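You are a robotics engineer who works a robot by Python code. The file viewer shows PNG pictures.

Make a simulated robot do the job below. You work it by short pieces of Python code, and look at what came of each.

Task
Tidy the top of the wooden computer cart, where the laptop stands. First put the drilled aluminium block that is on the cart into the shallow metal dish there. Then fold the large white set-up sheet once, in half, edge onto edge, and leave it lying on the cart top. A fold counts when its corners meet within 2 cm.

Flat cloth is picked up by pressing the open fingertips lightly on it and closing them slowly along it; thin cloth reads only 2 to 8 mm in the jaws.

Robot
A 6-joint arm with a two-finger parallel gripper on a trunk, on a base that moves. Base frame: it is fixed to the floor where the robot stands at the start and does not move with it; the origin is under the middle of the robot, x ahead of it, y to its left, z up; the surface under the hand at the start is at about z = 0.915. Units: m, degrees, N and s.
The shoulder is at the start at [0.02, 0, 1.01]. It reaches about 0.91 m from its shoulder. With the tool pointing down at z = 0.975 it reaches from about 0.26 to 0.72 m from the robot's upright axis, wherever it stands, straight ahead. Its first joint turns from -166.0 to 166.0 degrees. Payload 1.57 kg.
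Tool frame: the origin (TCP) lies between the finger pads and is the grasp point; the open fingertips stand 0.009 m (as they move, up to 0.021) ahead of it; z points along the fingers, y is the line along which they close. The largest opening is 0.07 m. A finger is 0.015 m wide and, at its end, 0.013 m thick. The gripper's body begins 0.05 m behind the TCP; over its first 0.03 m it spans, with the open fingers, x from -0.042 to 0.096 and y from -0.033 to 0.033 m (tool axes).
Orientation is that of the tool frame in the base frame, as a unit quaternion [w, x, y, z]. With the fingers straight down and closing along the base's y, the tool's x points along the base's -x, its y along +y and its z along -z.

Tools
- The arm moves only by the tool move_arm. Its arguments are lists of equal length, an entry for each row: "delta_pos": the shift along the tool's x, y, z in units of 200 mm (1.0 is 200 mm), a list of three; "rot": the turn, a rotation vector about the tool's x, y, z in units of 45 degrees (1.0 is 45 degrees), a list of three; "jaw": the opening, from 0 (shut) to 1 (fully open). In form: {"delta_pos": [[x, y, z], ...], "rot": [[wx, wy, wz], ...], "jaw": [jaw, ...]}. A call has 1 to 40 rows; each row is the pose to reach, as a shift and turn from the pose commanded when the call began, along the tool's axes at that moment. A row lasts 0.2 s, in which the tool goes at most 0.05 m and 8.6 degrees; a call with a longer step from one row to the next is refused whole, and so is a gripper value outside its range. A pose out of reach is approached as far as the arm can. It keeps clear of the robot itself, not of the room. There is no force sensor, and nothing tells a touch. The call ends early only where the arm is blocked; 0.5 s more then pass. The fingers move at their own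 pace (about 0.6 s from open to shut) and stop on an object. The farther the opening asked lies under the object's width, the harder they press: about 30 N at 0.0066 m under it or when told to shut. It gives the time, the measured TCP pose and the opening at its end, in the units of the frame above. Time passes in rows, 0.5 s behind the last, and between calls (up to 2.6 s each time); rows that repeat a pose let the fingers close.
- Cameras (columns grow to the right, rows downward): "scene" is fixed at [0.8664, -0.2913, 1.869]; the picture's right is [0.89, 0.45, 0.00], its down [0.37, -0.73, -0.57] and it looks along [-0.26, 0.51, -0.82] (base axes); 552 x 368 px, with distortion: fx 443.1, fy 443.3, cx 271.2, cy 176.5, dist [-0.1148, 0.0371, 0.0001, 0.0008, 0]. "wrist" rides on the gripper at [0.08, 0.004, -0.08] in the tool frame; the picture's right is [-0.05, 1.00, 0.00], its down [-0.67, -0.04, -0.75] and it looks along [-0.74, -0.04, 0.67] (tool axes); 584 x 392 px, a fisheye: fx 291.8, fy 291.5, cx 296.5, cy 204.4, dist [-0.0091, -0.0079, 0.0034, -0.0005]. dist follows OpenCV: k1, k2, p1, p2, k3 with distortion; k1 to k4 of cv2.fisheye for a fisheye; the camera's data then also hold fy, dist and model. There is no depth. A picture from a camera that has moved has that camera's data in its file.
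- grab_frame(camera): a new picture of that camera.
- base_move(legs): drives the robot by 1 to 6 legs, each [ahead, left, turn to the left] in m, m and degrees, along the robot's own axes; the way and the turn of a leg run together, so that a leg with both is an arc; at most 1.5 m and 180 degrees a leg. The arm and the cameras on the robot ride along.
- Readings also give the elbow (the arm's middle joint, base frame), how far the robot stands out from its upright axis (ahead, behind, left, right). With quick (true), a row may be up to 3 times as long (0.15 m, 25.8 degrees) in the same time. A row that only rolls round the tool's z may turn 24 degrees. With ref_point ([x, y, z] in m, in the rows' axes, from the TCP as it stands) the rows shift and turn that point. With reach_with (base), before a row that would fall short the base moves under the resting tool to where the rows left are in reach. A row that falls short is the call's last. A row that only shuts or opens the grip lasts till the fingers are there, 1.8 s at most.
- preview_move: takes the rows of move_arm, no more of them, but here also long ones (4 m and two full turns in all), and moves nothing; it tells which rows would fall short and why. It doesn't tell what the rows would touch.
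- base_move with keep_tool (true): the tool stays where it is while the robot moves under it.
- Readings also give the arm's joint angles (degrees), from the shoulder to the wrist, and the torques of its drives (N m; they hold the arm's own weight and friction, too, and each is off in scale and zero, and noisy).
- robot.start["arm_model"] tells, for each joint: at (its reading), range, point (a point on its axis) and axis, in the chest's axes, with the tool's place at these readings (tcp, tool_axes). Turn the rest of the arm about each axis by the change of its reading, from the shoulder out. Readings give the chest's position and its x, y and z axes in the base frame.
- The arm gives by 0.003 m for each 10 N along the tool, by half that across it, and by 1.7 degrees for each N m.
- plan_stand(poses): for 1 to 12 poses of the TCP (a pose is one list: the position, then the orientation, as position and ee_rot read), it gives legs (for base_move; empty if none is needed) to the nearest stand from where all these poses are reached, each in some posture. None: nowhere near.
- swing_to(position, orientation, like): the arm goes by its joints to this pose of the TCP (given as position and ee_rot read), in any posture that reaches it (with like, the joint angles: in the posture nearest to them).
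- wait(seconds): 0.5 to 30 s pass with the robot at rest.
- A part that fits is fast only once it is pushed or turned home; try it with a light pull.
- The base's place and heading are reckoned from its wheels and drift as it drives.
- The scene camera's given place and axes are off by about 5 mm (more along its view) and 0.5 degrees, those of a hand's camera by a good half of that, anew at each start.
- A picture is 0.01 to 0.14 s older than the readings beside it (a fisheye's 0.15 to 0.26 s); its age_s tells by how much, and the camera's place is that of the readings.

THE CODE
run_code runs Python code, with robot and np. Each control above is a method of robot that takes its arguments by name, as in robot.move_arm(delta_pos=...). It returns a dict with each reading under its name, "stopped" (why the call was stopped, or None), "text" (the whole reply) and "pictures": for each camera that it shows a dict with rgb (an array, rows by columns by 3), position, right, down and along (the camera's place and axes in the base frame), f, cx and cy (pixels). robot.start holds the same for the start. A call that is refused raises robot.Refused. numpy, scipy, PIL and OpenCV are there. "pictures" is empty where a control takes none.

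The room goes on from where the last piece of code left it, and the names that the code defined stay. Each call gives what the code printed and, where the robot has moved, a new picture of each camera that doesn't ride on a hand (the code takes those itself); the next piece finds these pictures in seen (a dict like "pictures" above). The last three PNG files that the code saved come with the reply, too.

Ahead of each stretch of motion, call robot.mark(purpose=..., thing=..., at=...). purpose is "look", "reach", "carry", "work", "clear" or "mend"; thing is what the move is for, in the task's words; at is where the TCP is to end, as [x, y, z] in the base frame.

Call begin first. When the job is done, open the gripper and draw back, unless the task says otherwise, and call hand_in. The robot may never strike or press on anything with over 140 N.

Request:
begin()

```text
The code runs in /workdir/runs/start0.
clock: 0.0
position: [0.3902, -0.118, 1.1885]
ee_rot: [0.0, 0.0, 1.0, 0.001]
opening: 0.0697
joint angles: [17.8, -1.5, 0.0, 96.2, 0.0, 85.2, -17.8]
joint torques: [-0.24, -10.52, -0.5, -8.84, -0.03, 0.19, -0.06]
elbow: [0.0455, -0.0076, 1.3716]
robot x, y, heading: [-0.0013, 0.0027, -0.1]
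stands out: [0.44, 0.325, 0.285, 0.285]
chest position: [0.001, -0.0002, 1.0092]
chest axes: [[1.0, 0.0, -0.0008], [0.0, 1.0, -0.0004], [0.0008, 0.0004, 1.0]]
at 0 s; pictures: scene
```

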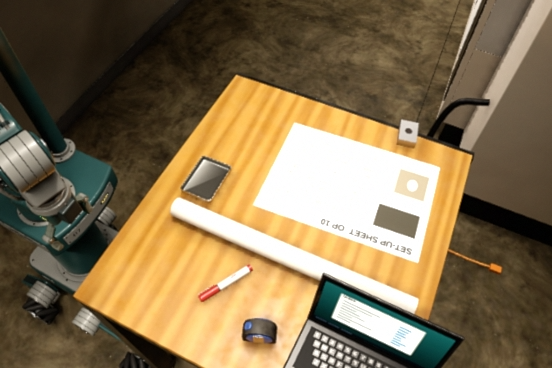

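```python
import numpy as np, cv2
from PIL import Image
print(robot.start.keys())
for k,v in robot.start.items():
    if k not in('pictures',): print(k, v)
s=robot.grab_frame(camera='scene'); w=robot.grab_frame(camera='wrist')
for r in (s,w):
    for n,p in r['pictures'].items():
        print(n,{k:v for k,v in p.items() if k!='rgb'})
S0=s['pictures']['scene']; W0=w['pictures']['wrist']
Image.fromarray(S0['rgb']).resize((1656,1104),Image.LANCZOS).save('s0.png')
Image.fromarray(W0['rgb']).resize((1168,784),Image.LANCZOS).save('w0.png')
```

```text
dict_keys(['stopped', 'text', 'clock', 'position', 'ee_rot', 'opening', 'joint angles', 'joint torques', 'elbow', 'robot x, y, heading', 'stands out', 'chest position', 'chest axes', 'pictures', 'arm_model'])
stopped None
text clock: 0.0
position: [0.3902, -0.118, 1.1885]
ee_rot: [0.0, 0.0, 1.0, 0.001]
opening: 0.0697
joint angles: [17.8, -1.5, 0.0, 96.2, 0.0, 85.2, -17.8]
joint torques: [-0.24, -10.52, -0.5, -8.84, -0.03, 0.19, -0.06]
elbow: [0.0455, -0.0076, 1.3716]
robot x, y, heading: [-0.0013, 0.0027, -0.1]
stands out: [0.44, 0.325, 0.285, 0.285]
chest position: [0.001, -0.0002, 1.0092]
chest axes: [[1.0, 0.0, -0.0008], [0.0, 1.0, -0.0004], [0.0008, 0.0004, 1.0]]
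clock 0.0
position [0.3902, -0.118, 1.1885]
ee_rot [0.0, 0.0, 1.0, 0.001]
opening 0.0697
joint angles [17.8, -1.5, 0.0, 96.2, 0.0, 85.2, -17.8]
joint torques [-0.24, -10.52, -0.5, -8.84, -0.03, 0.19, -0.06]
elbow [0.0455, -0.0076, 1.3716]
robot x, y, heading [-0.0013, 0.0027, -0.1]
stands out [0.44, 0.325, 0.285, 0.285]
chest position [0.001, -0.0002, 1.0092]
chest axes [[1.0, 0.0, -0.0008], [0.0, 1.0, -0.0004], [0.0008, 0.0004, 1.0]]
arm_model {'at': [17.81, -1.48, 0.0, 96.19, 0.03, 85.22, -17.79], 'range': [[-164.0, 164.0], [-84.0, 118.0], [0.0, 0.0], [2.0, 147.0], [-164.0, 164.0], [-115.0, 115.0], [-172.0, 172.0]], 'point': [[0.0193, -0.0003, -0.1664], [0.0192, -0.0004, 0.0011], [0.0165, 0.0004, 0.1097], [0.0462, -0.0093, 0.3642], [0.1578, -0.0452, 0.3927], [0.3887, -0.1193, 0.3729], [0.3889, -0.1193, 0.3029]], 'axis': [[0.0008, 0.0004, -1.0], [0.3059, 0.9521, 0.0006], [0.0, 0.0, 0.0], [0.3059, 0.9521, 0.0006], [0.9489, -0.3048, -0.0815], [0.3059, 0.9521, 0.0012], [0.0022, 0.0006, -1.0]], 'slides': [False, False, False, False, False, False, False], 'tcp': [0.3891, -0.1192, 0.1818], 'tool_axes': [[-1.0, 0.0004, -0.0022], [0.0004, 1.0, 0.0006], [0.0022, 0.0006, -1.0]]}
scene {'position': array([ 0.8664, -0.2913,  1.869 ]), 'right': array([0.8947, 0.4467, 0.    ]), 'down': array([ 0.3667, -0.7345, -0.5709]), 'along': array([-0.255 ,  0.5108, -0.821 ]), 'f': 443.1, 'cx': 271.2, 'cy': 176.5, 'fy': 443.3, 'dist': array([-1.148e-01,  3.710e-02,  1.000e-04,  8.000e-04,  0.000e+00]), 'model': 'radial', 'age_s': 0.026}
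wrist {'position': array([ 0.3114, -0.1124,  1.2701]), 'right': array([5.440e-02, 9.986e-01, 7.000e-04]), 'down': array([ 0.665 , -0.0368,  0.7459]), 'along': array([ 0.7449, -0.0402, -0.666 ]), 'f': 291.8, 'cx': 296.5, 'cy': 204.4, 'fy': 291.5, 'dist': array([-0.0091, -0.0079,  0.0034, -0.0005]), 'model': 'fisheye', 'age_s': 0.155}
at 0 s; pictures: s0.png, w0.png
```

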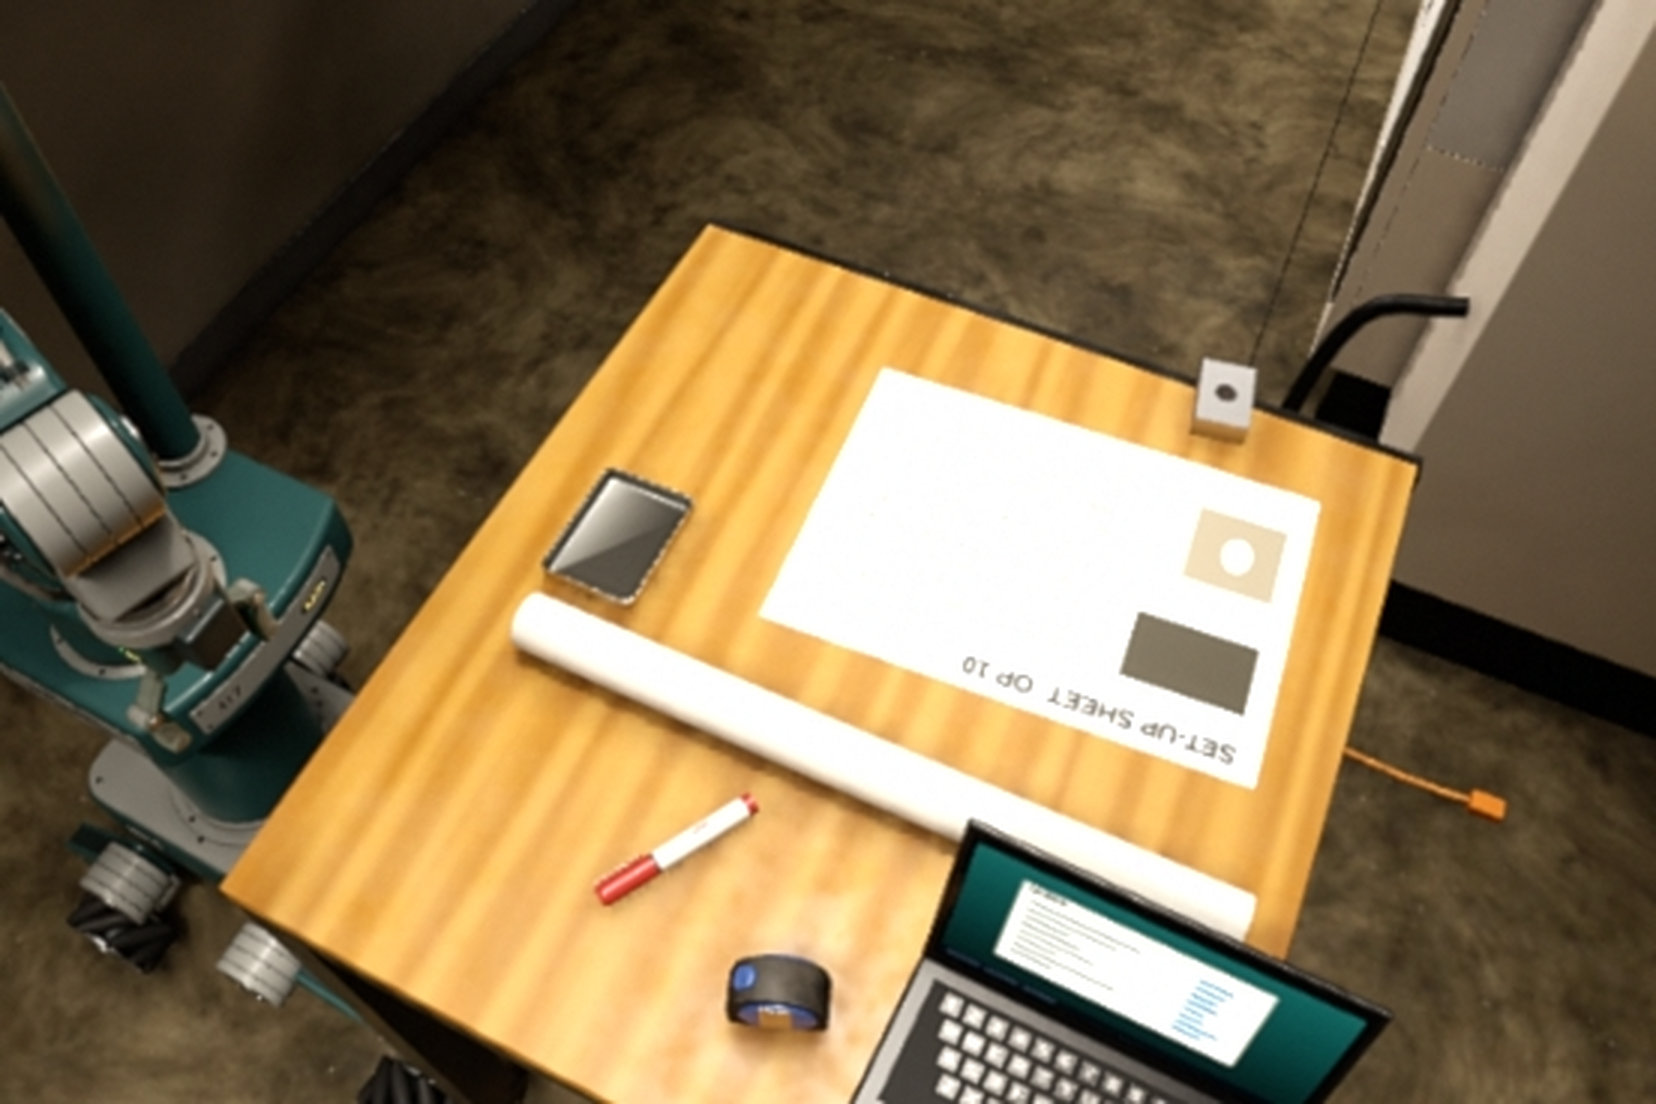

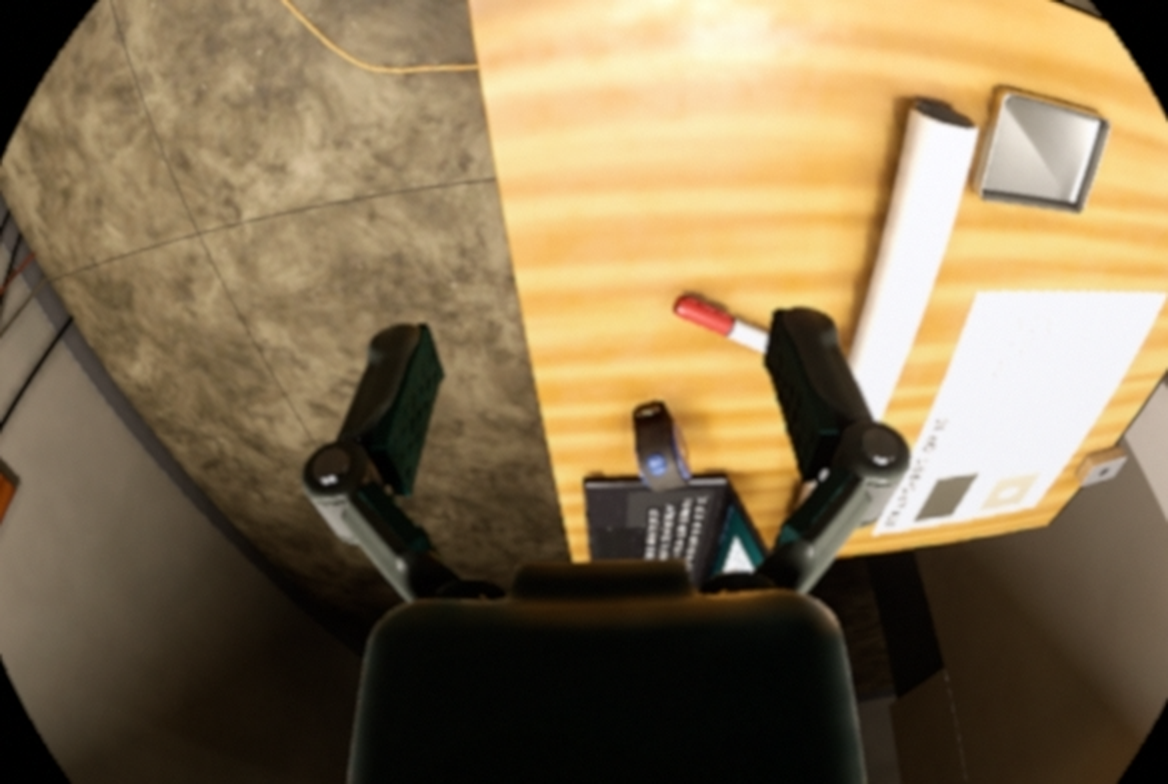

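```python
def ray(P,uv):
    uv=np.array(uv,float).reshape(-1,1,2)
    K=np.array([[P['f'],0,P['cx']],[0,P['fy'],P['cy']],[0,0,1]])
    if P['model']=='fisheye': n=cv2.fisheye.undistortPoints(uv,K,np.array(P['dist']).reshape(4,1))
    else: n=cv2.undistortPointsIter(uv,K,np.array(P['dist']),None,None,(3,100,1e-9))
    n=n.reshape(-1,2)
    d=n[:,:1]*P['right']+n[:,1:]*P['down']+P['along']
    return d/np.linalg.norm(d,axis=1,keepdims=True)
def onz(P,uv,z):
    d=ray(P,uv); t=(z-P['position'][2])/d[:,2]
    return P['position']+d*t[:,None]
def proj(P,X):
    X=np.array(X,float).reshape(-1,3)-P['position']
    c=np.stack([X@P['right'],X@P['down'],X@P['along']],1)
    K=np.array([[P['f'],0,P['cx']],[0,P['fy'],P['cy']],[0,0,1]])
    if P['model']=='fisheye':
        r=np.hypot(c[:,0],c[:,1]); th=np.arctan2(r,c[:,2]); k=P['dist']
        td=th*(1+k[0]*th**2+k[1]*th**4+k[2]*th**6+k[3]*th**8)
        return np.stack([P['f']*td*c[:,0]/r+P['cx'],P['fy']*td*c[:,1]/r+P['cy']],1)
    u,_=cv2.projectPoints(c,np.zeros(3),np.zeros(3),K,np.array(P['dist']))
    return u.reshape(-1,2)
def tri(obs):
    A=np.zeros((3,3));b=np.zeros(3);L=[]
    for P,uv in obs:
        d=ray(P,uv)[0];M=np.eye(3)-np.outer(d,d);A+=M;b+=M@P['position'];L.append((M,P['position']))
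    x=np.linalg.solve(A,b)
    return x,[round(float(np.linalg.norm(M@(x-p))),4) for M,p in L]
def crop(P,box,sc,name):
    x0,y0,x1,y1=box
    im=Image.fromarray(P['rgb'][y0:y1,x0:x1]).resize(((x1-x0)*sc,(y1-y0)*sc),Image.BICUBIC); im.save(name)
np.set_printoptions(precision=4,suppress=True)
f3=lambda u,v:((u+.5)/3-.5,(v+.5)/3-.5)
f2=lambda u,v:((u+.5)/2-.5,(v+.5)/2-.5)
pts={'sh_nearL':(884,367),'sh_farL':(1321,502),'sh_farR':(1255,788),'sh_nearR':(759,615),'tab_nearL':(710,226),'tab_farL':(1419,467),'tab_nearR':(222,886),'d1':(611,467),'d2':(694,496),'d3':(630,605),'d4':(541,571),'roll0':(525,620),'roll1':(1250,915),'blk_b1':(1190,431),'blk_b2':(1245,443)}
for k,v in pts.items(): print(k,onz(S0,f3(*v),0.915))
print(tri([(S0,f3(759,615)),(W0,f2(977,293))]))
print(tri([(S0,f3(884,367)),(W0,f2(1165,293))]))
print(tri([(S0,f3(1255,788)),(W0,f2(874,535))]))
print(tri([(S0,f3(1226,392)),(W0,f2(1104,471))]))
print(tri([(S0,f3(1419,467)),(W0,f2(1048,524))]))
crop(S0,(380,105,440,165),14,'a.png');crop(S0,(170,145,245,215),12,'b.png');crop(W0,(470,20,584,270),5,'c.png')
```

```text
sh_nearL [[0.5444 0.5025 0.915 ]]
sh_farL [[0.9646 0.5342 0.915 ]]
sh_farR [[0.9873 0.2368 0.915 ]]
sh_nearR [[0.5669 0.2043 0.915 ]]
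tab_nearL [[0.2984 0.6009 0.915 ]]
tab_farL [[1.0386 0.6162 0.915 ]]
tab_nearR [[ 0.3149 -0.1911  0.915 ]]
d1 [[0.3735 0.2825 0.915 ]]
d2 [[0.4572 0.2877 0.915 ]]
d3 [[0.4649 0.1642 0.915 ]]
d4 [[0.3784 0.1591 0.915 ]]
roll0 [[0.3933 0.1117 0.915 ]]
roll1 [[1.0133 0.1361 0.915 ]]
blk_b1 [[0.8324 0.5593 0.915 ]]
blk_b2 [[0.883 0.569 0.915]]
(array([0.5696, 0.1998, 0.9231]), [0.0004, 0.0004])
(array([0.5497, 0.4925, 0.9206]), [0.0048, 0.0048])
(array([0.9869, 0.2366, 0.9168]), [0.0008, 0.0008])
(array([0.8514, 0.5914, 0.9424]), [0.0032, 0.0032])
(array([1.0387, 0.6134, 0.9162]), [0.0012, 0.0012])
at 0 s; pictures: a.png, b.png, c.png
```

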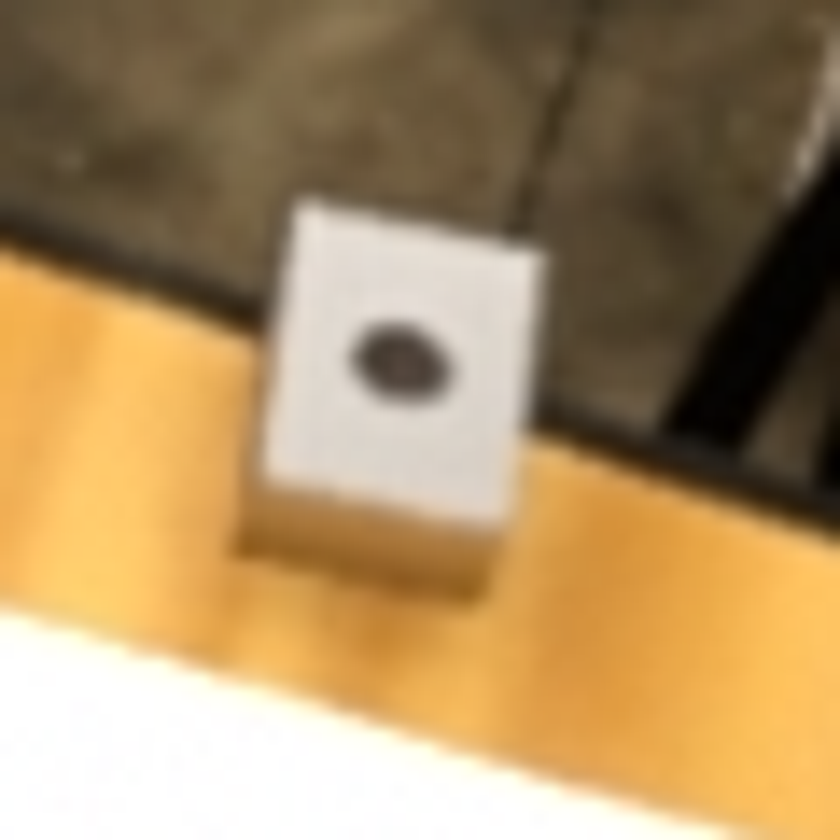

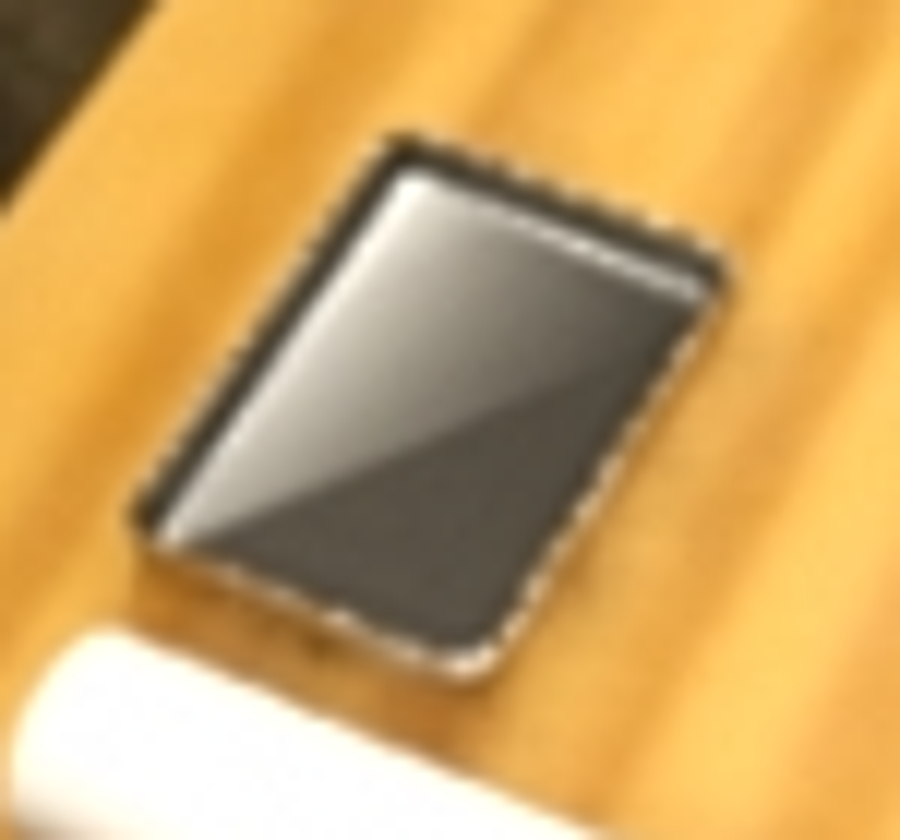

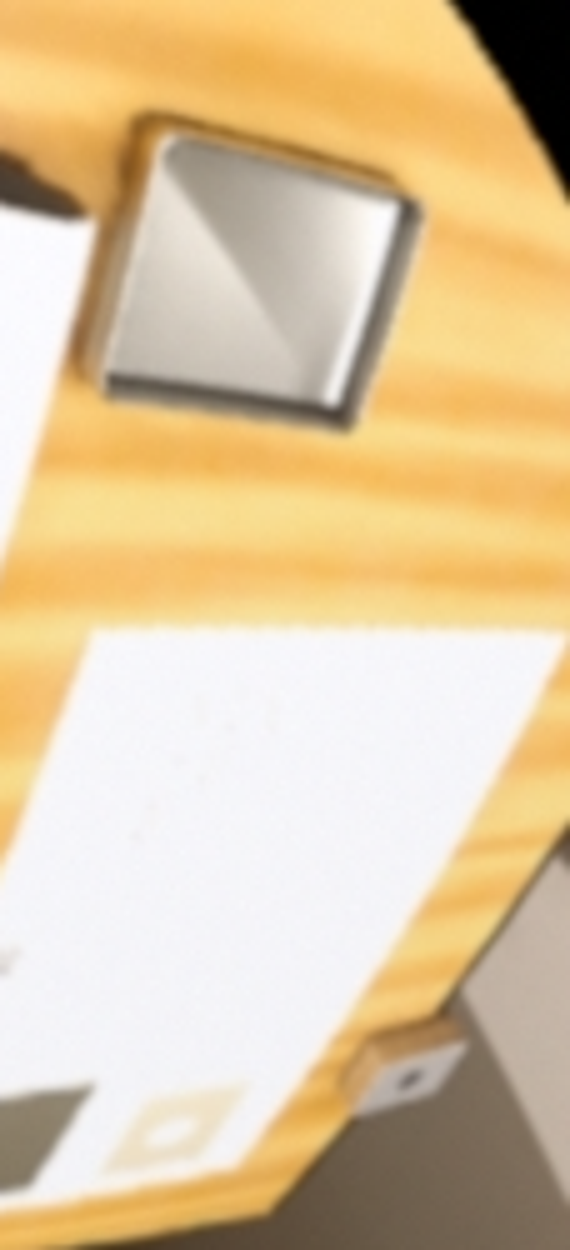

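```python
for k,v in {'wallL0':(190,400),'wallL1':(580,10),'bb0':(1385,635),'bb1':(1650,735),'bb2':(1320,415),'door0':(1330,305),'door1':(1420,10),'top':(900,5),'top2':(1300,5),'wheelFR':(130,950),'cable':(1490,805)}.items(): print(k,onz(S0,f3(*v),0.0))
cb=lambda u,v,x0,y0,sc:((u+.5)/sc-.5+x0,(v+.5)/sc-.5+y0)
top=[cb(u,v,380,105,14) for u,v in [(297,198),(547,250),(508,527),(260,478)]]
bot=[cb(u,v,380,105,14) for u,v in [(482,603),(234,553)]]
print(onz(S0,bot,0.915))
for z in (0.935,0.94,0.945,0.95):
    T=onz(S0,top,z); print(z,T,np.linalg.norm(T-np.roll(T,1,0),axis=1),T.mean(0))
ds=[cb(u,v,170,145,12) for u,v in [(392,118),(742,262),(478,692),(122,525)]]
dw=[cb(u,v,470,20,5) for u,v in [(425,205),(352,433),(100,397),(165,130)]]
for a,b in zip(ds,dw): print(tri([(S0,a),(W0,b)]))
print(onz(S0,ds,0.93))
for z in (0.8,0.915,1.0): print('handle',z,onz(S0,[f3(1290,405),f3(1370,310),f3(1465,305)],z))
im=S0['rgb'].astype(float)/255
Image.fromarray((im**0.5*255).astype(np.uint8)).resize((1656,1104),Image.LANCZOS).save('a.png')
im=W0['rgb'].astype(float)/255
Image.fromarray((im**0.5*255).astype(np.uint8)).resize((1752,1176),Image.LANCZOS).save('b.png')
```

```text
wallL0 [[-0.9061  0.6124  0.    ]]
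wallL1 [[-0.909   1.9912  0.    ]]
bb0 [[ 1.2249  1.1049 -0.    ]]
bb1 [[1.6681 1.1136 0.    ]]
bb2 [[ 1.008   1.5237 -0.    ]]
door0 [[0.9576 1.8161 0.    ]]
door1 [[0.9273 2.9514 0.    ]]
top [[-0.2215  2.3499  0.    ]]
top2 [[0.6517 2.8192 0.    ]]
wheelFR [[-0.2731 -0.2367  0.    ]]
cable [[1.4465 0.8756 0.    ]]
[[0.8815 0.5671 0.915 ]
 [0.8329 0.5567 0.915 ]]
0.935 [[0.8177 0.6352 0.935 ]
 [0.868  0.6452 0.935 ]
 [0.8806 0.5701 0.935 ]
 [0.8326 0.5597 0.935 ]] [0.077  0.0513 0.0761 0.0491] [0.8497 0.6026 0.935 ]
0.94 [[0.8179 0.6303 0.94  ]
 [0.868  0.6401 0.94  ]
 [0.8805 0.5655 0.94  ]
 [0.8328 0.5552 0.94  ]] [0.0766 0.051  0.0757 0.0488] [0.8498 0.5978 0.94  ]
0.945 [[0.8182 0.6253 0.945 ]
 [0.868  0.6351 0.945 ]
 [0.8804 0.5609 0.945 ]
 [0.833  0.5506 0.945 ]] [0.0762 0.0508 0.0753 0.0486] [0.8499 0.593  0.945 ]
0.95 [[0.8184 0.6204 0.95  ]
 [0.868  0.6301 0.95  ]
 [0.8804 0.5563 0.95  ]
 [0.8332 0.5461 0.95  ]] [0.0758 0.0505 0.0749 0.0483] [0.85   0.5882 0.95  ]
(array([0.3848, 0.2652, 0.9406]), [0.0032, 0.0032])
(array([0.4705, 0.2697, 0.9368]), [0.0013, 0.0013])
(array([0.4734, 0.1538, 0.9362]), [0.0021, 0.0021])
(array([0.3874, 0.1514, 0.9392]), [0.0003, 0.0003])
[[0.3768 0.2749 0.93  ]
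 [0.4667 0.2752 0.93  ]
 [0.4719 0.1545 0.93  ]
 [0.3825 0.1561 0.93  ]]
handle 0.8 [[0.9146 0.7456 0.8   ]
 [0.9622 0.9281 0.8   ]
 [1.0613 0.9892 0.8   ]]
handle 0.915 [[0.9094 0.634  0.915 ]
 [0.9519 0.7969 0.915 ]
 [1.0403 0.8514 0.915 ]]
handle 1.0 [[0.9056 0.5516 1.    ]
 [0.9442 0.6999 1.    ]
 [1.0248 0.7496 1.    ]]
at 0 s; pictures: a.png, b.png
```

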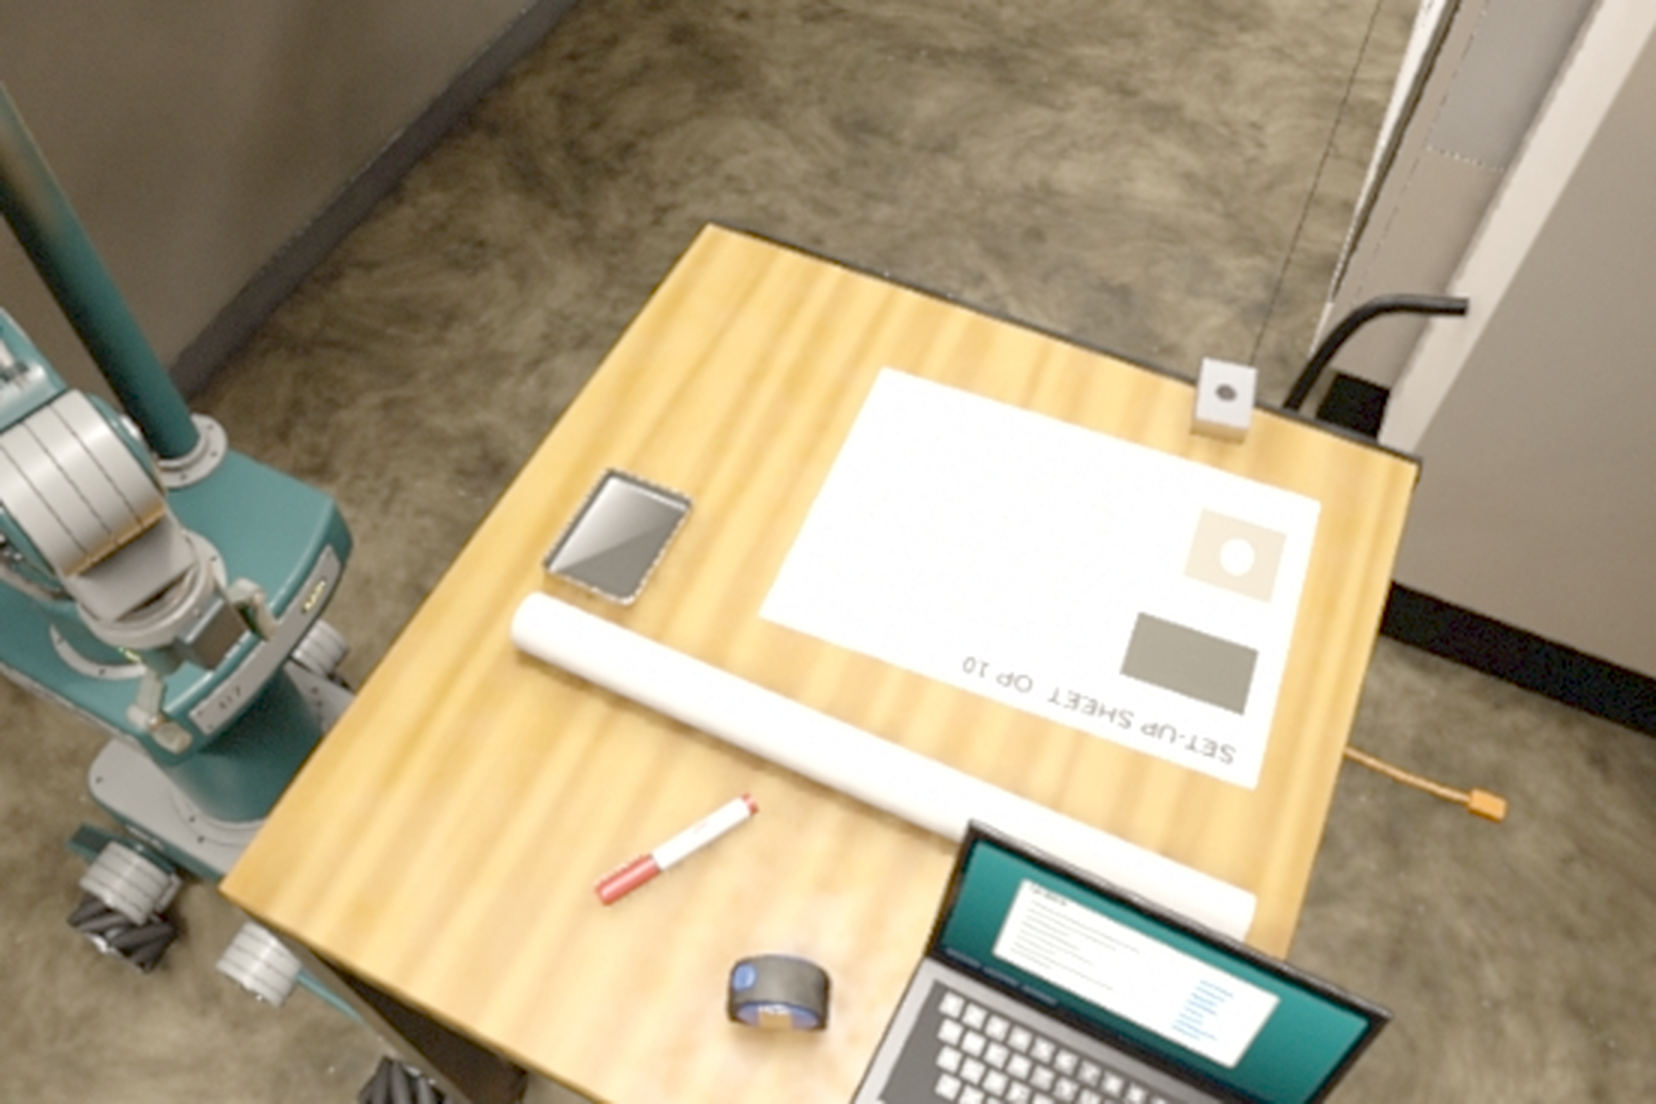

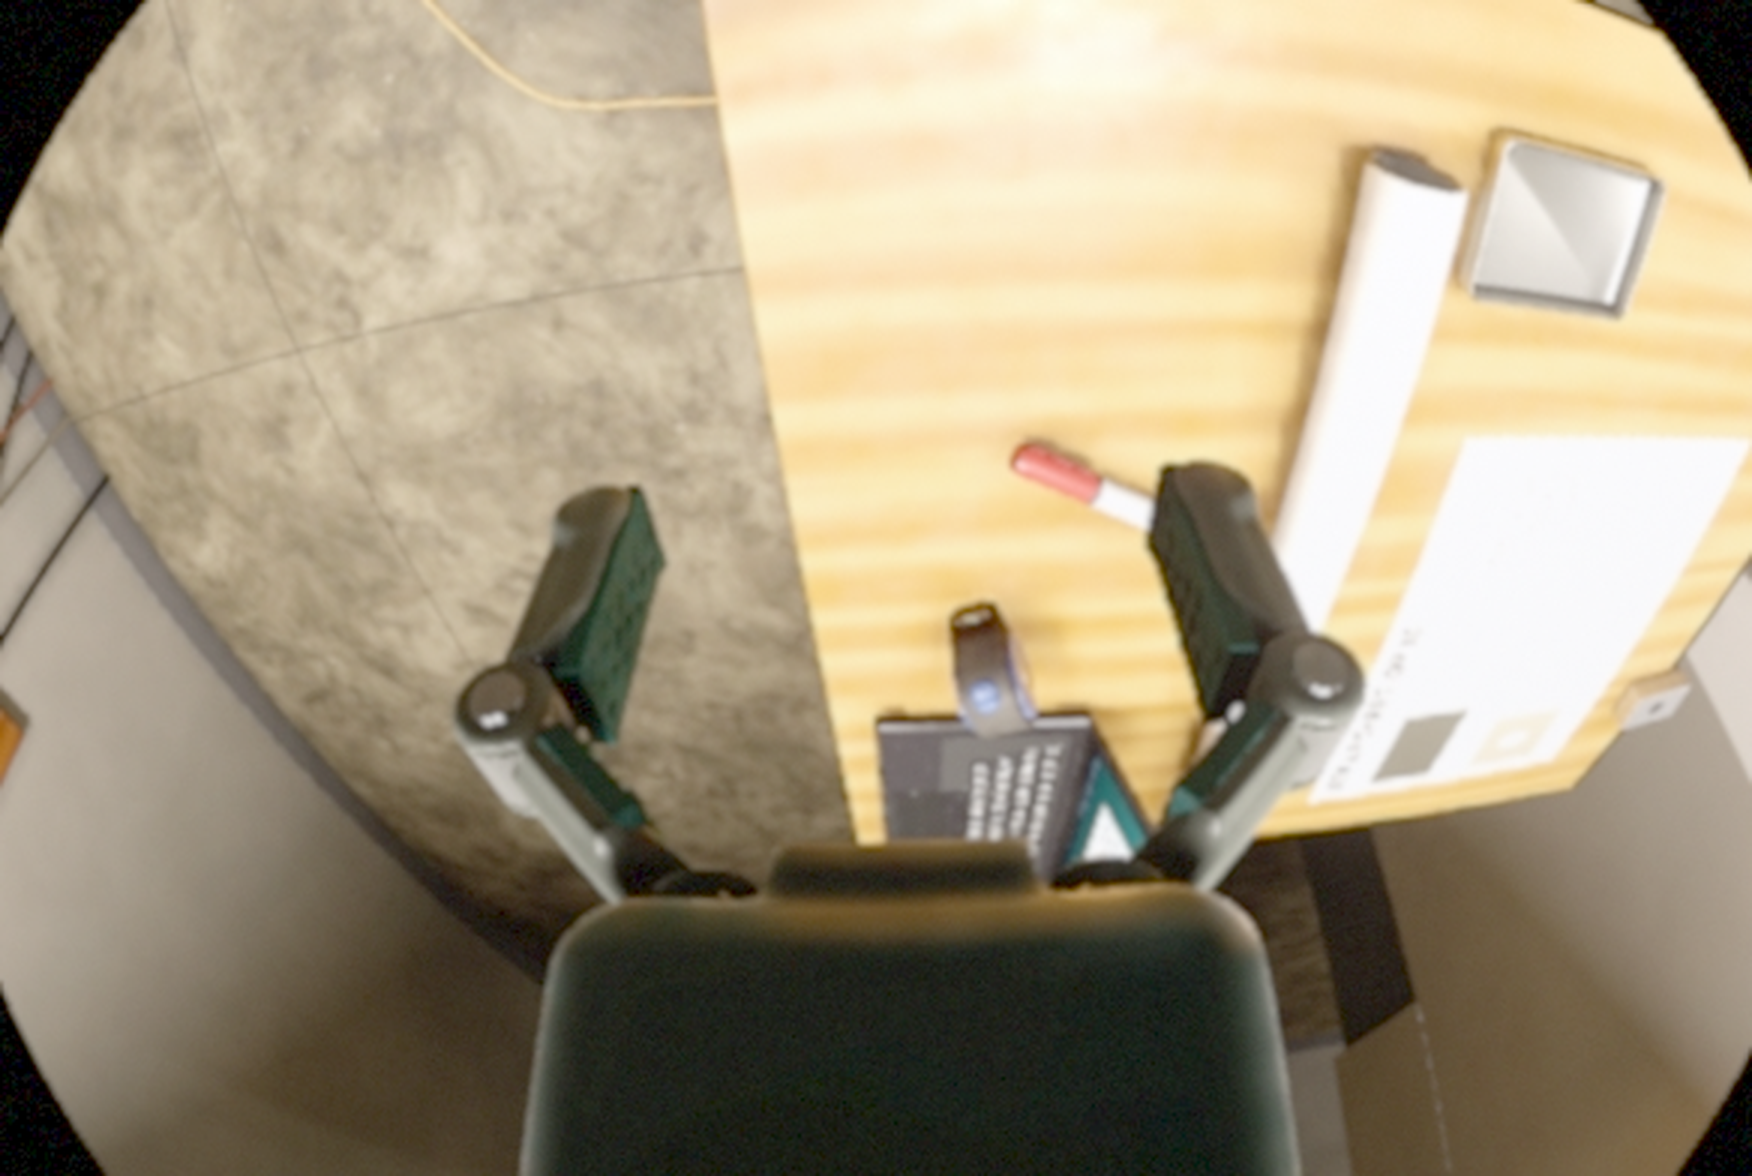

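```python
from scipy.spatial.transform import Rotation as Rot, Slerp
from scipy.optimize import least_squares
im=S0['rgb'][230:368,0:220].astype(float)/255
Image.fromarray((im**0.4*255).astype(np.uint8)).resize((220*6,138*6),Image.BICUBIC).save('a.png')
print(onz(S0,[f3(130,935),f3(400,1095)],0.07))
AM=robot.start['arm_model']
def fk(q,chest=np.array([0,0,1.0092]),yaw=0):
    R=np.eye(3);t=np.zeros(3)
    for i in range(7):
        a=np.array(AM['axis'][i]);
        if np.linalg.norm(a)<.5: continue
        Ri=Rot.from_rotvec(a/np.linalg.norm(a)*np.radians(q[i]-AM['at'][i])).as_matrix();p=np.array(AM['point'][i])
        t=t+R@(p-Ri@p);R=R@Ri
    Y=Rot.from_euler('z',yaw,degrees=True).as_matrix()
    return chest+Y@(R@np.array(AM['tcp'])+t), Y@R@np.array(AM['tool_axes']).T
idx=[0,1,3,4,5,6]
lo=np.array([AM['range'][i][0] for i in idx]);hi=np.array([AM['range'][i][1] for i in idx])
def ik(p,R,chest,yaw=0,q0=None):
    q0=np.array(q0 if q0 is not None else [80,30,0,70,0,80,0.],float)
    def full(x):
        q=np.zeros(7);q[idx]=x;return q
    def res(x):
        pp,RR=fk(full(x),chest,yaw);return np.r_[(pp-p)*1000,np.degrees(Rot.from_matrix(RR@R.T).as_rotvec())*3]
    r=least_squares(res,np.clip(q0[idx],lo+1e-3,hi-1e-3),bounds=(lo,hi))
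    return full(r.x).round(1),round(float(np.linalg.norm(r.fun)),2)
Rdown=np.diag([-1.,1,-1])
def ori(yaw,pitch=0,roll=0):
    # yaw about base z; pitch about tool y (+ = fingers lean toward tool +x); roll about tool x
    return Rot.from_euler('z',yaw,degrees=True).as_matrix()@Rdown@Rot.from_euler('x',roll,degrees=True).as_matrix()@Rot.from_euler('y',pitch,degrees=True).as_matrix()
for st in ([0.55,0.915],[0.52,0.93],[0.55,0.95]):
    ch=np.array([*st,1.0092]);print(st)
    for nm,p,R in [('blk',[.85,.598,.935],ori(-78.5,-15)),('dish0',[.428,.212,.94],ori(-88,0)),('dish',[.428,.212,.94],ori(-88,-15)),('dishup',[.428,.212,1.0],ori(-88,-15)),('far',[.95,.385,.925],ori(-85.6)),('mid',[.77,.37,1.11],ori(-85.6)),('near',[.57,.353,.94],ori(-85.6,0,-45)),('near2',[.57,.353,.94],ori(-85.6,0,45))]:
        print(nm,R[:,2],ik(np.array(p),R,ch))
```

```text
[[-0.2452 -0.2223  0.07  ]
 [ 0.2238 -0.2155  0.07  ]]
[0.55, 0.915]
blk [ 0.0516 -0.2536 -0.9659] (array([ 44.7,  11.8,   0. , 125.6, -16.3,  31.1,  46.9]), 0.0)
dish0 [ 0.  0. -1.] (array([101.4,  74.4,   0. ,  12.1,  -0. ,  93.1, -13.4]), 1.82)
dish [ 0.009  -0.2587 -0.9659] (array([102.3,  53.9,   0. ,  53. ,   4.3,  58.6, -16.1]), 0.0)
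dishup [ 0.009  -0.2587 -0.9659] (array([102.3,  52.1,   0. ,  46.8,   4. ,  66.6, -15.4]), 0.0)
far [ 0.  0. -1.] (array([54.3, 50.8,  0. , 60.3, -0.1, 68.9, 31.3]), 0.0)
mid [ 0.  0. -1.] (array([69.7, 31.3,  0. , 64.6, -0.1, 84.1, 15.9]), 0.0)
near [ 0.705   0.0542 -0.7071] (array([103.2,  42.6,   0. ,  82.6,  43.9,  76.4, -36.8]), 0.0)
near2 [-0.705  -0.0542 -0.7071] (array([ 76.2,  39.8,   0. ,  87.8, -48. ,  70.1,  33.9]), 0.0)
[0.52, 0.93]
blk [ 0.0516 -0.2536 -0.9659] (array([ 43.3,  15.9,   0. , 119.7, -16. ,  33.1,  47.8]), 0.0)
dish0 [ 0.  0. -1.] (array([ 98.8,  74.5,   0. ,  12.1,  -0. ,  91.5, -10.8]), 8.14)
dish [ 0.009  -0.2587 -0.9659] (array([ 99.6,  56.2,   0. ,  48.8,   3.4,  60.4, -12.9]), 0.0)
dishup [ 0.009  -0.2587 -0.9659] (array([ 99.6,  54.7,   0. ,  41.9,   3.1,  68.7, -12.4]), 0.0)
far [ 0.  0. -1.] (array([53. , 57.7,  0. , 47.2, -0.1, 75.1, 32.6]), 0.0)
mid [ 0.  0. -1.] (array([67.6, 36.5,  0. , 56. , -0.1, 87.5, 18. ]), 0.0)
near [ 0.705   0.0542 -0.7071] (array([100. ,  43.9,   0. ,  80.2,  45. ,  75.4, -34.1]), 0.0)
near2 [-0.705  -0.0542 -0.7071] (array([ 73.7,  43. ,   0. ,  81.9, -46.3,  73.4,  33.2]), 0.0)
[0.55, 0.95]
blk [ 0.0516 -0.2536 -0.9659] (array([ 48.2,  15. ,   0. , 120.9, -14.4,  31.8,  41.8]), 0.0)
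dish0 [ 0.  0. -1.] (array([100.8,  74.7,   0. ,  12.1,  -0. ,  87.2, -12.8]), 24.56)
dish [ 0.009  -0.2587 -0.9659] (array([101.7,  64.4,   0. ,  32.9,   3.7,  68.1, -14.7]), 0.0)
dishup [ 0.009  -0.2587 -0.9659] (array([101.7,  70. ,   0. ,  12.1,   3.5,  83.3, -13.7]), 0.06)
far [ 0.  0. -1.] (array([56. , 57.4,  0. , 47.8, -0.1, 74.8, 29.6]), 0.0)
mid [ 0.  0. -1.] (array([70.9, 38.4,  0. , 52.8, -0.1, 88.8, 14.7]), 0.0)
near [ 0.705   0.0542 -0.7071] (array([102.4,  47.9,   0. ,  72.7,  43.5,  79.4, -33.1]), 0.0)
near2 [-0.705  -0.0542 -0.7071] (array([ 77. ,  44.8,   0. ,  78.6, -47.2,  72.5,  30.1]), 0.0)
at 0 s; pictures: a.png
```

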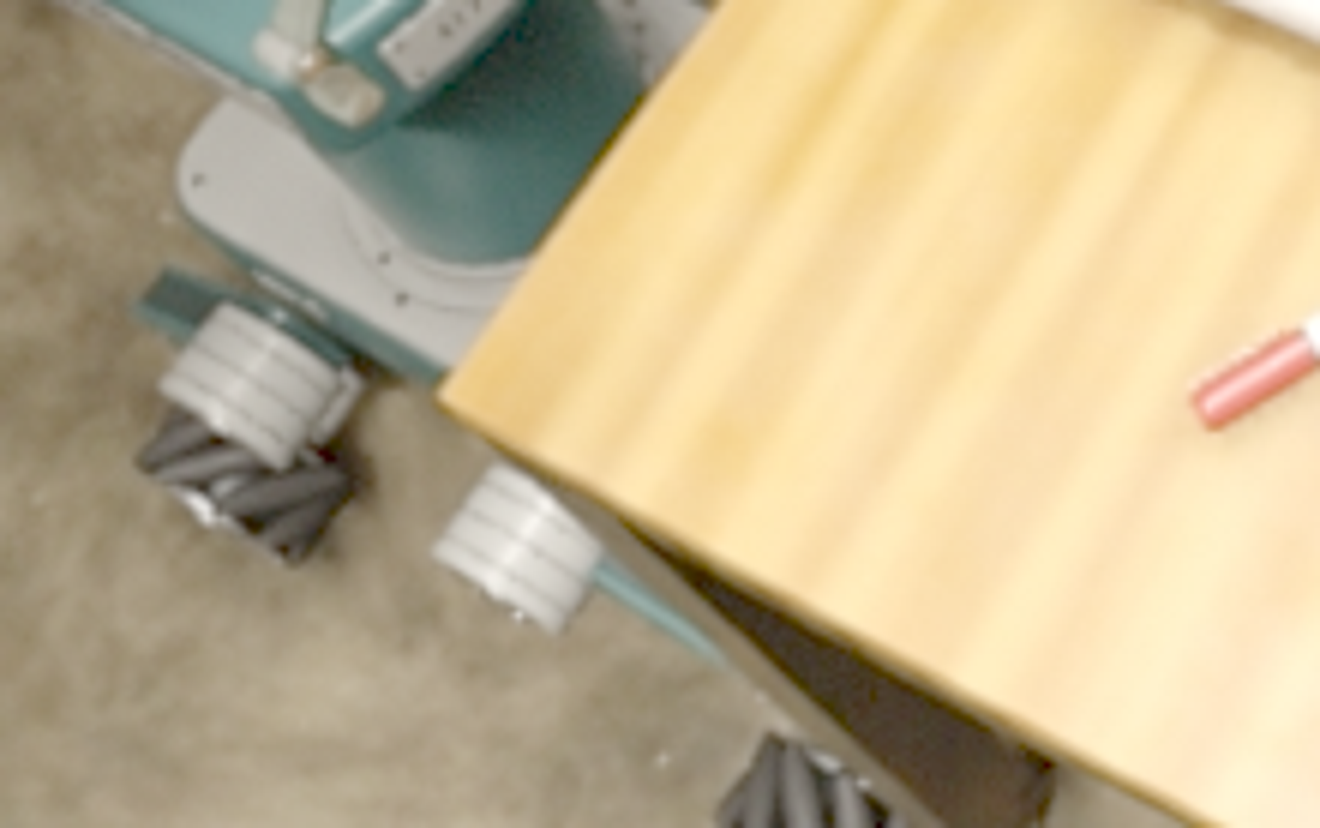

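```python
def show(r):
    for k in ('stopped','clock','position','ee_rot','opening','joint angles','joint torques','robot x, y, heading','stands out'): print(k,r[k])
def save(P,name,sc=2,gam=1.0):
    im=(P['rgb'].astype(float)/255)**gam
    h,w=im.shape[:2]
    Image.fromarray((im*255).astype(np.uint8)).resize((w*sc,h*sc),Image.LANCZOS).save(name)
def wrist(): return robot.grab_frame(camera='wrist')['pictures']['wrist']
def scene(): return robot.grab_frame(camera='scene')['pictures']['scene']
robot.mark(purpose='reach',thing='drilled aluminium block',at=[0.85,0.598,0.932])
r=robot.base_move(legs=[[-0.06,0.24,0],[0,0.70,0]]);show(r)
W1=wrist();save(W1,'a.png',3,0.7)
```

```text
stopped None
clock 5.4
position [0.3305, 0.8067, 1.1886]
ee_rot [0.0, 0.003, 1.0, 0.0]
opening 0.0697
joint angles [18.1, -1.4, 0.0, 96.1, 0.1, 85.2, -18.0]
joint torques [-0.6, -11.09, -0.52, -8.53, -0.1, 0.2, -0.04]
robot x, y, heading [-0.0594, 0.9342, -0.1]
stands out [0.44, 0.357, 0.321, 0.321]
at 5 s; pictures: scene, a.png
```

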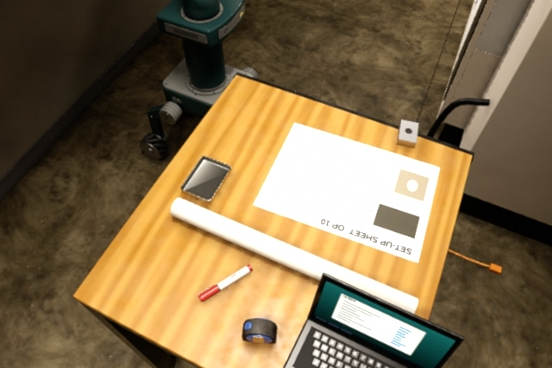

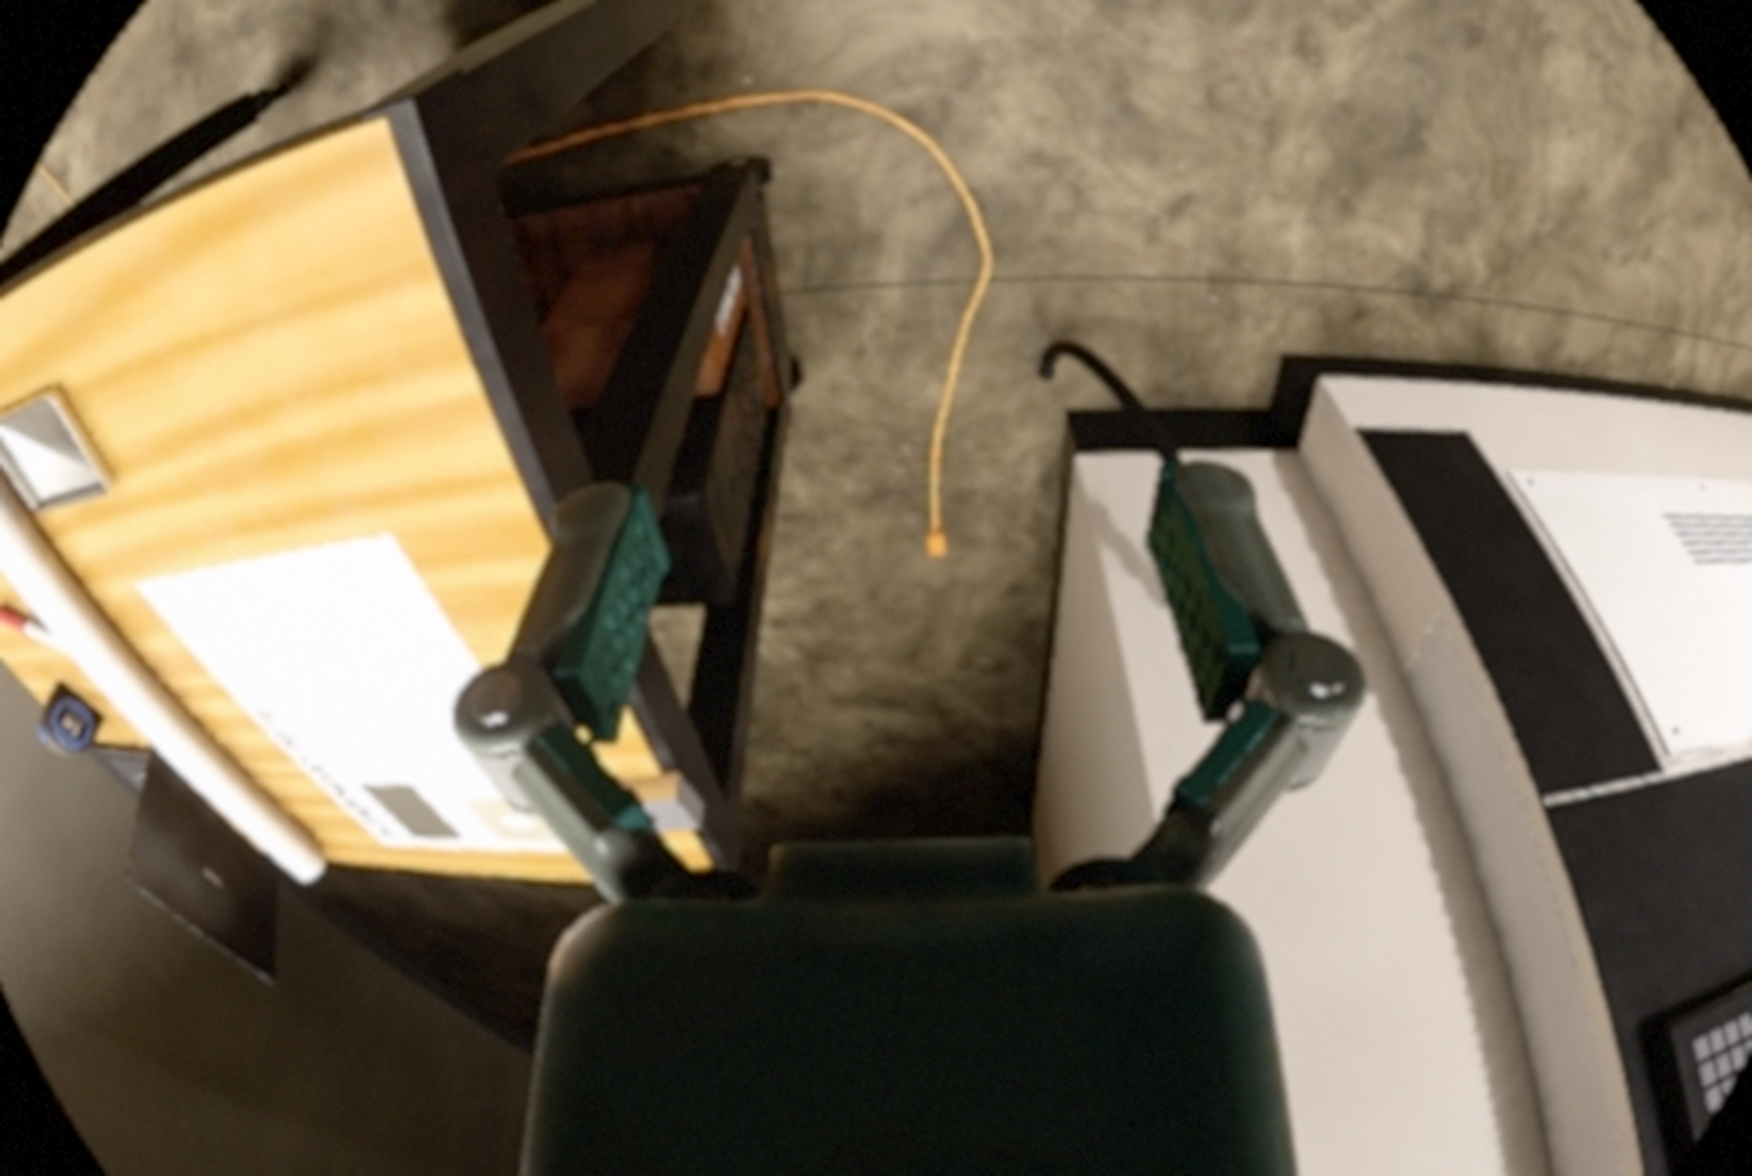

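```python
print({k:v for k,v in W1.items() if k!='rgb'})
cab=[(510,160),(600,135),(700,108),(810,95),(880,112),(940,155),(975,215),(988,265),(965,330),(940,420),(935,545)]
print(onz(W1,[f3(*c) for c in cab],0.005))
for k,v in {'mach_c1':(1283,356),'mach_c2':(1070,411),'mach_far':(1750,400),'hose_end':(1047,375),'hose_b':(1060,345),'cart_c':(765,160),'cart_c2':(797,370),'leg_r':(305,65)}.items(): print(k,onz(W1,f3(*v),0.0))
for k,v in {'tabc':(387,120),'strip':(413,100),'sh_nearL':(390,534),'sh_nearR':(134,584),'sh_farR':(385,845),'tab_farL':(712,870)}.items(): print(k,onz(W1,f3(*v),0.915))
print(tri([(S0,f3(1370,310)),(W1,f3(1065,347))]))
print(tri([(S0,f3(1465,305)),(W1,f3(1170,455))]))
S1=seen['scene'];crop(S1,(110,0,290,180),6,'a.png')
im=W1['rgb'][0:200,100:420].astype(float)/255
Image.fromarray((im**0.45*255).astype(np.uint8)).resize((320*5,200*5),Image.BICUBIC).save('b.png')
```

```text
{'position': array([0.2501, 0.813 , 1.2693]), 'right': array([ 0.0577,  0.9984, -0.001 ]), 'down': array([ 0.6664, -0.0378,  0.7446]), 'along': array([ 0.7433, -0.0437, -0.6675]), 'f': 291.8, 'cx': 296.5, 'cy': 204.4, 'fy': 291.5, 'dist': array([-0.0091, -0.0079,  0.0034, -0.0005]), 'model': 'fisheye', 'age_s': 0.186}
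[[0.5848 0.2092 0.005 ]
 [0.5737 0.363  0.005 ]
 [0.5562 0.5204 0.005 ]
 [0.5553 0.6803 0.005 ]
 [0.5896 0.7771 0.005 ]
 [0.6622 0.86   0.005 ]
 [0.7629 0.9098 0.005 ]
 [0.8503 0.9295 0.005 ]
 [0.9693 0.8921 0.005 ]
 [1.1514 0.8468 0.005 ]
 [1.4565 0.8308 0.005 ]]
mach_c1 [[1.0193 1.4624 0.    ]]
mach_c2 [[1.1427 1.0786 0.    ]]
mach_far [[0.9966 2.8794 0.    ]]
hose_end [[1.0654 1.033  0.    ]]
hose_b [[1.005  1.0522 0.    ]]
cart_c [[0.653  0.6035 0.    ]]
cart_c2 [[1.0344 0.6074 0.    ]]
leg_r [[ 0.323  -0.1117  0.    ]]
tabc [[0.31   0.5895 0.915 ]]
strip [[0.3045 0.6053 0.915 ]]
sh_nearL [[0.5531 0.4858 0.915 ]]
sh_nearR [[0.5745 0.1903 0.915 ]]
sh_farR [[0.9871 0.2228 0.915 ]]
tab_farL [[1.0039 0.5967 0.915 ]]
(array([0.8514, 1.0357, 0.5594]), [0.1662, 0.1662])
(array([1.0172, 1.1945, 0.4883]), [0.1374, 0.1374])
at 5 s; pictures: a.png, b.png
```

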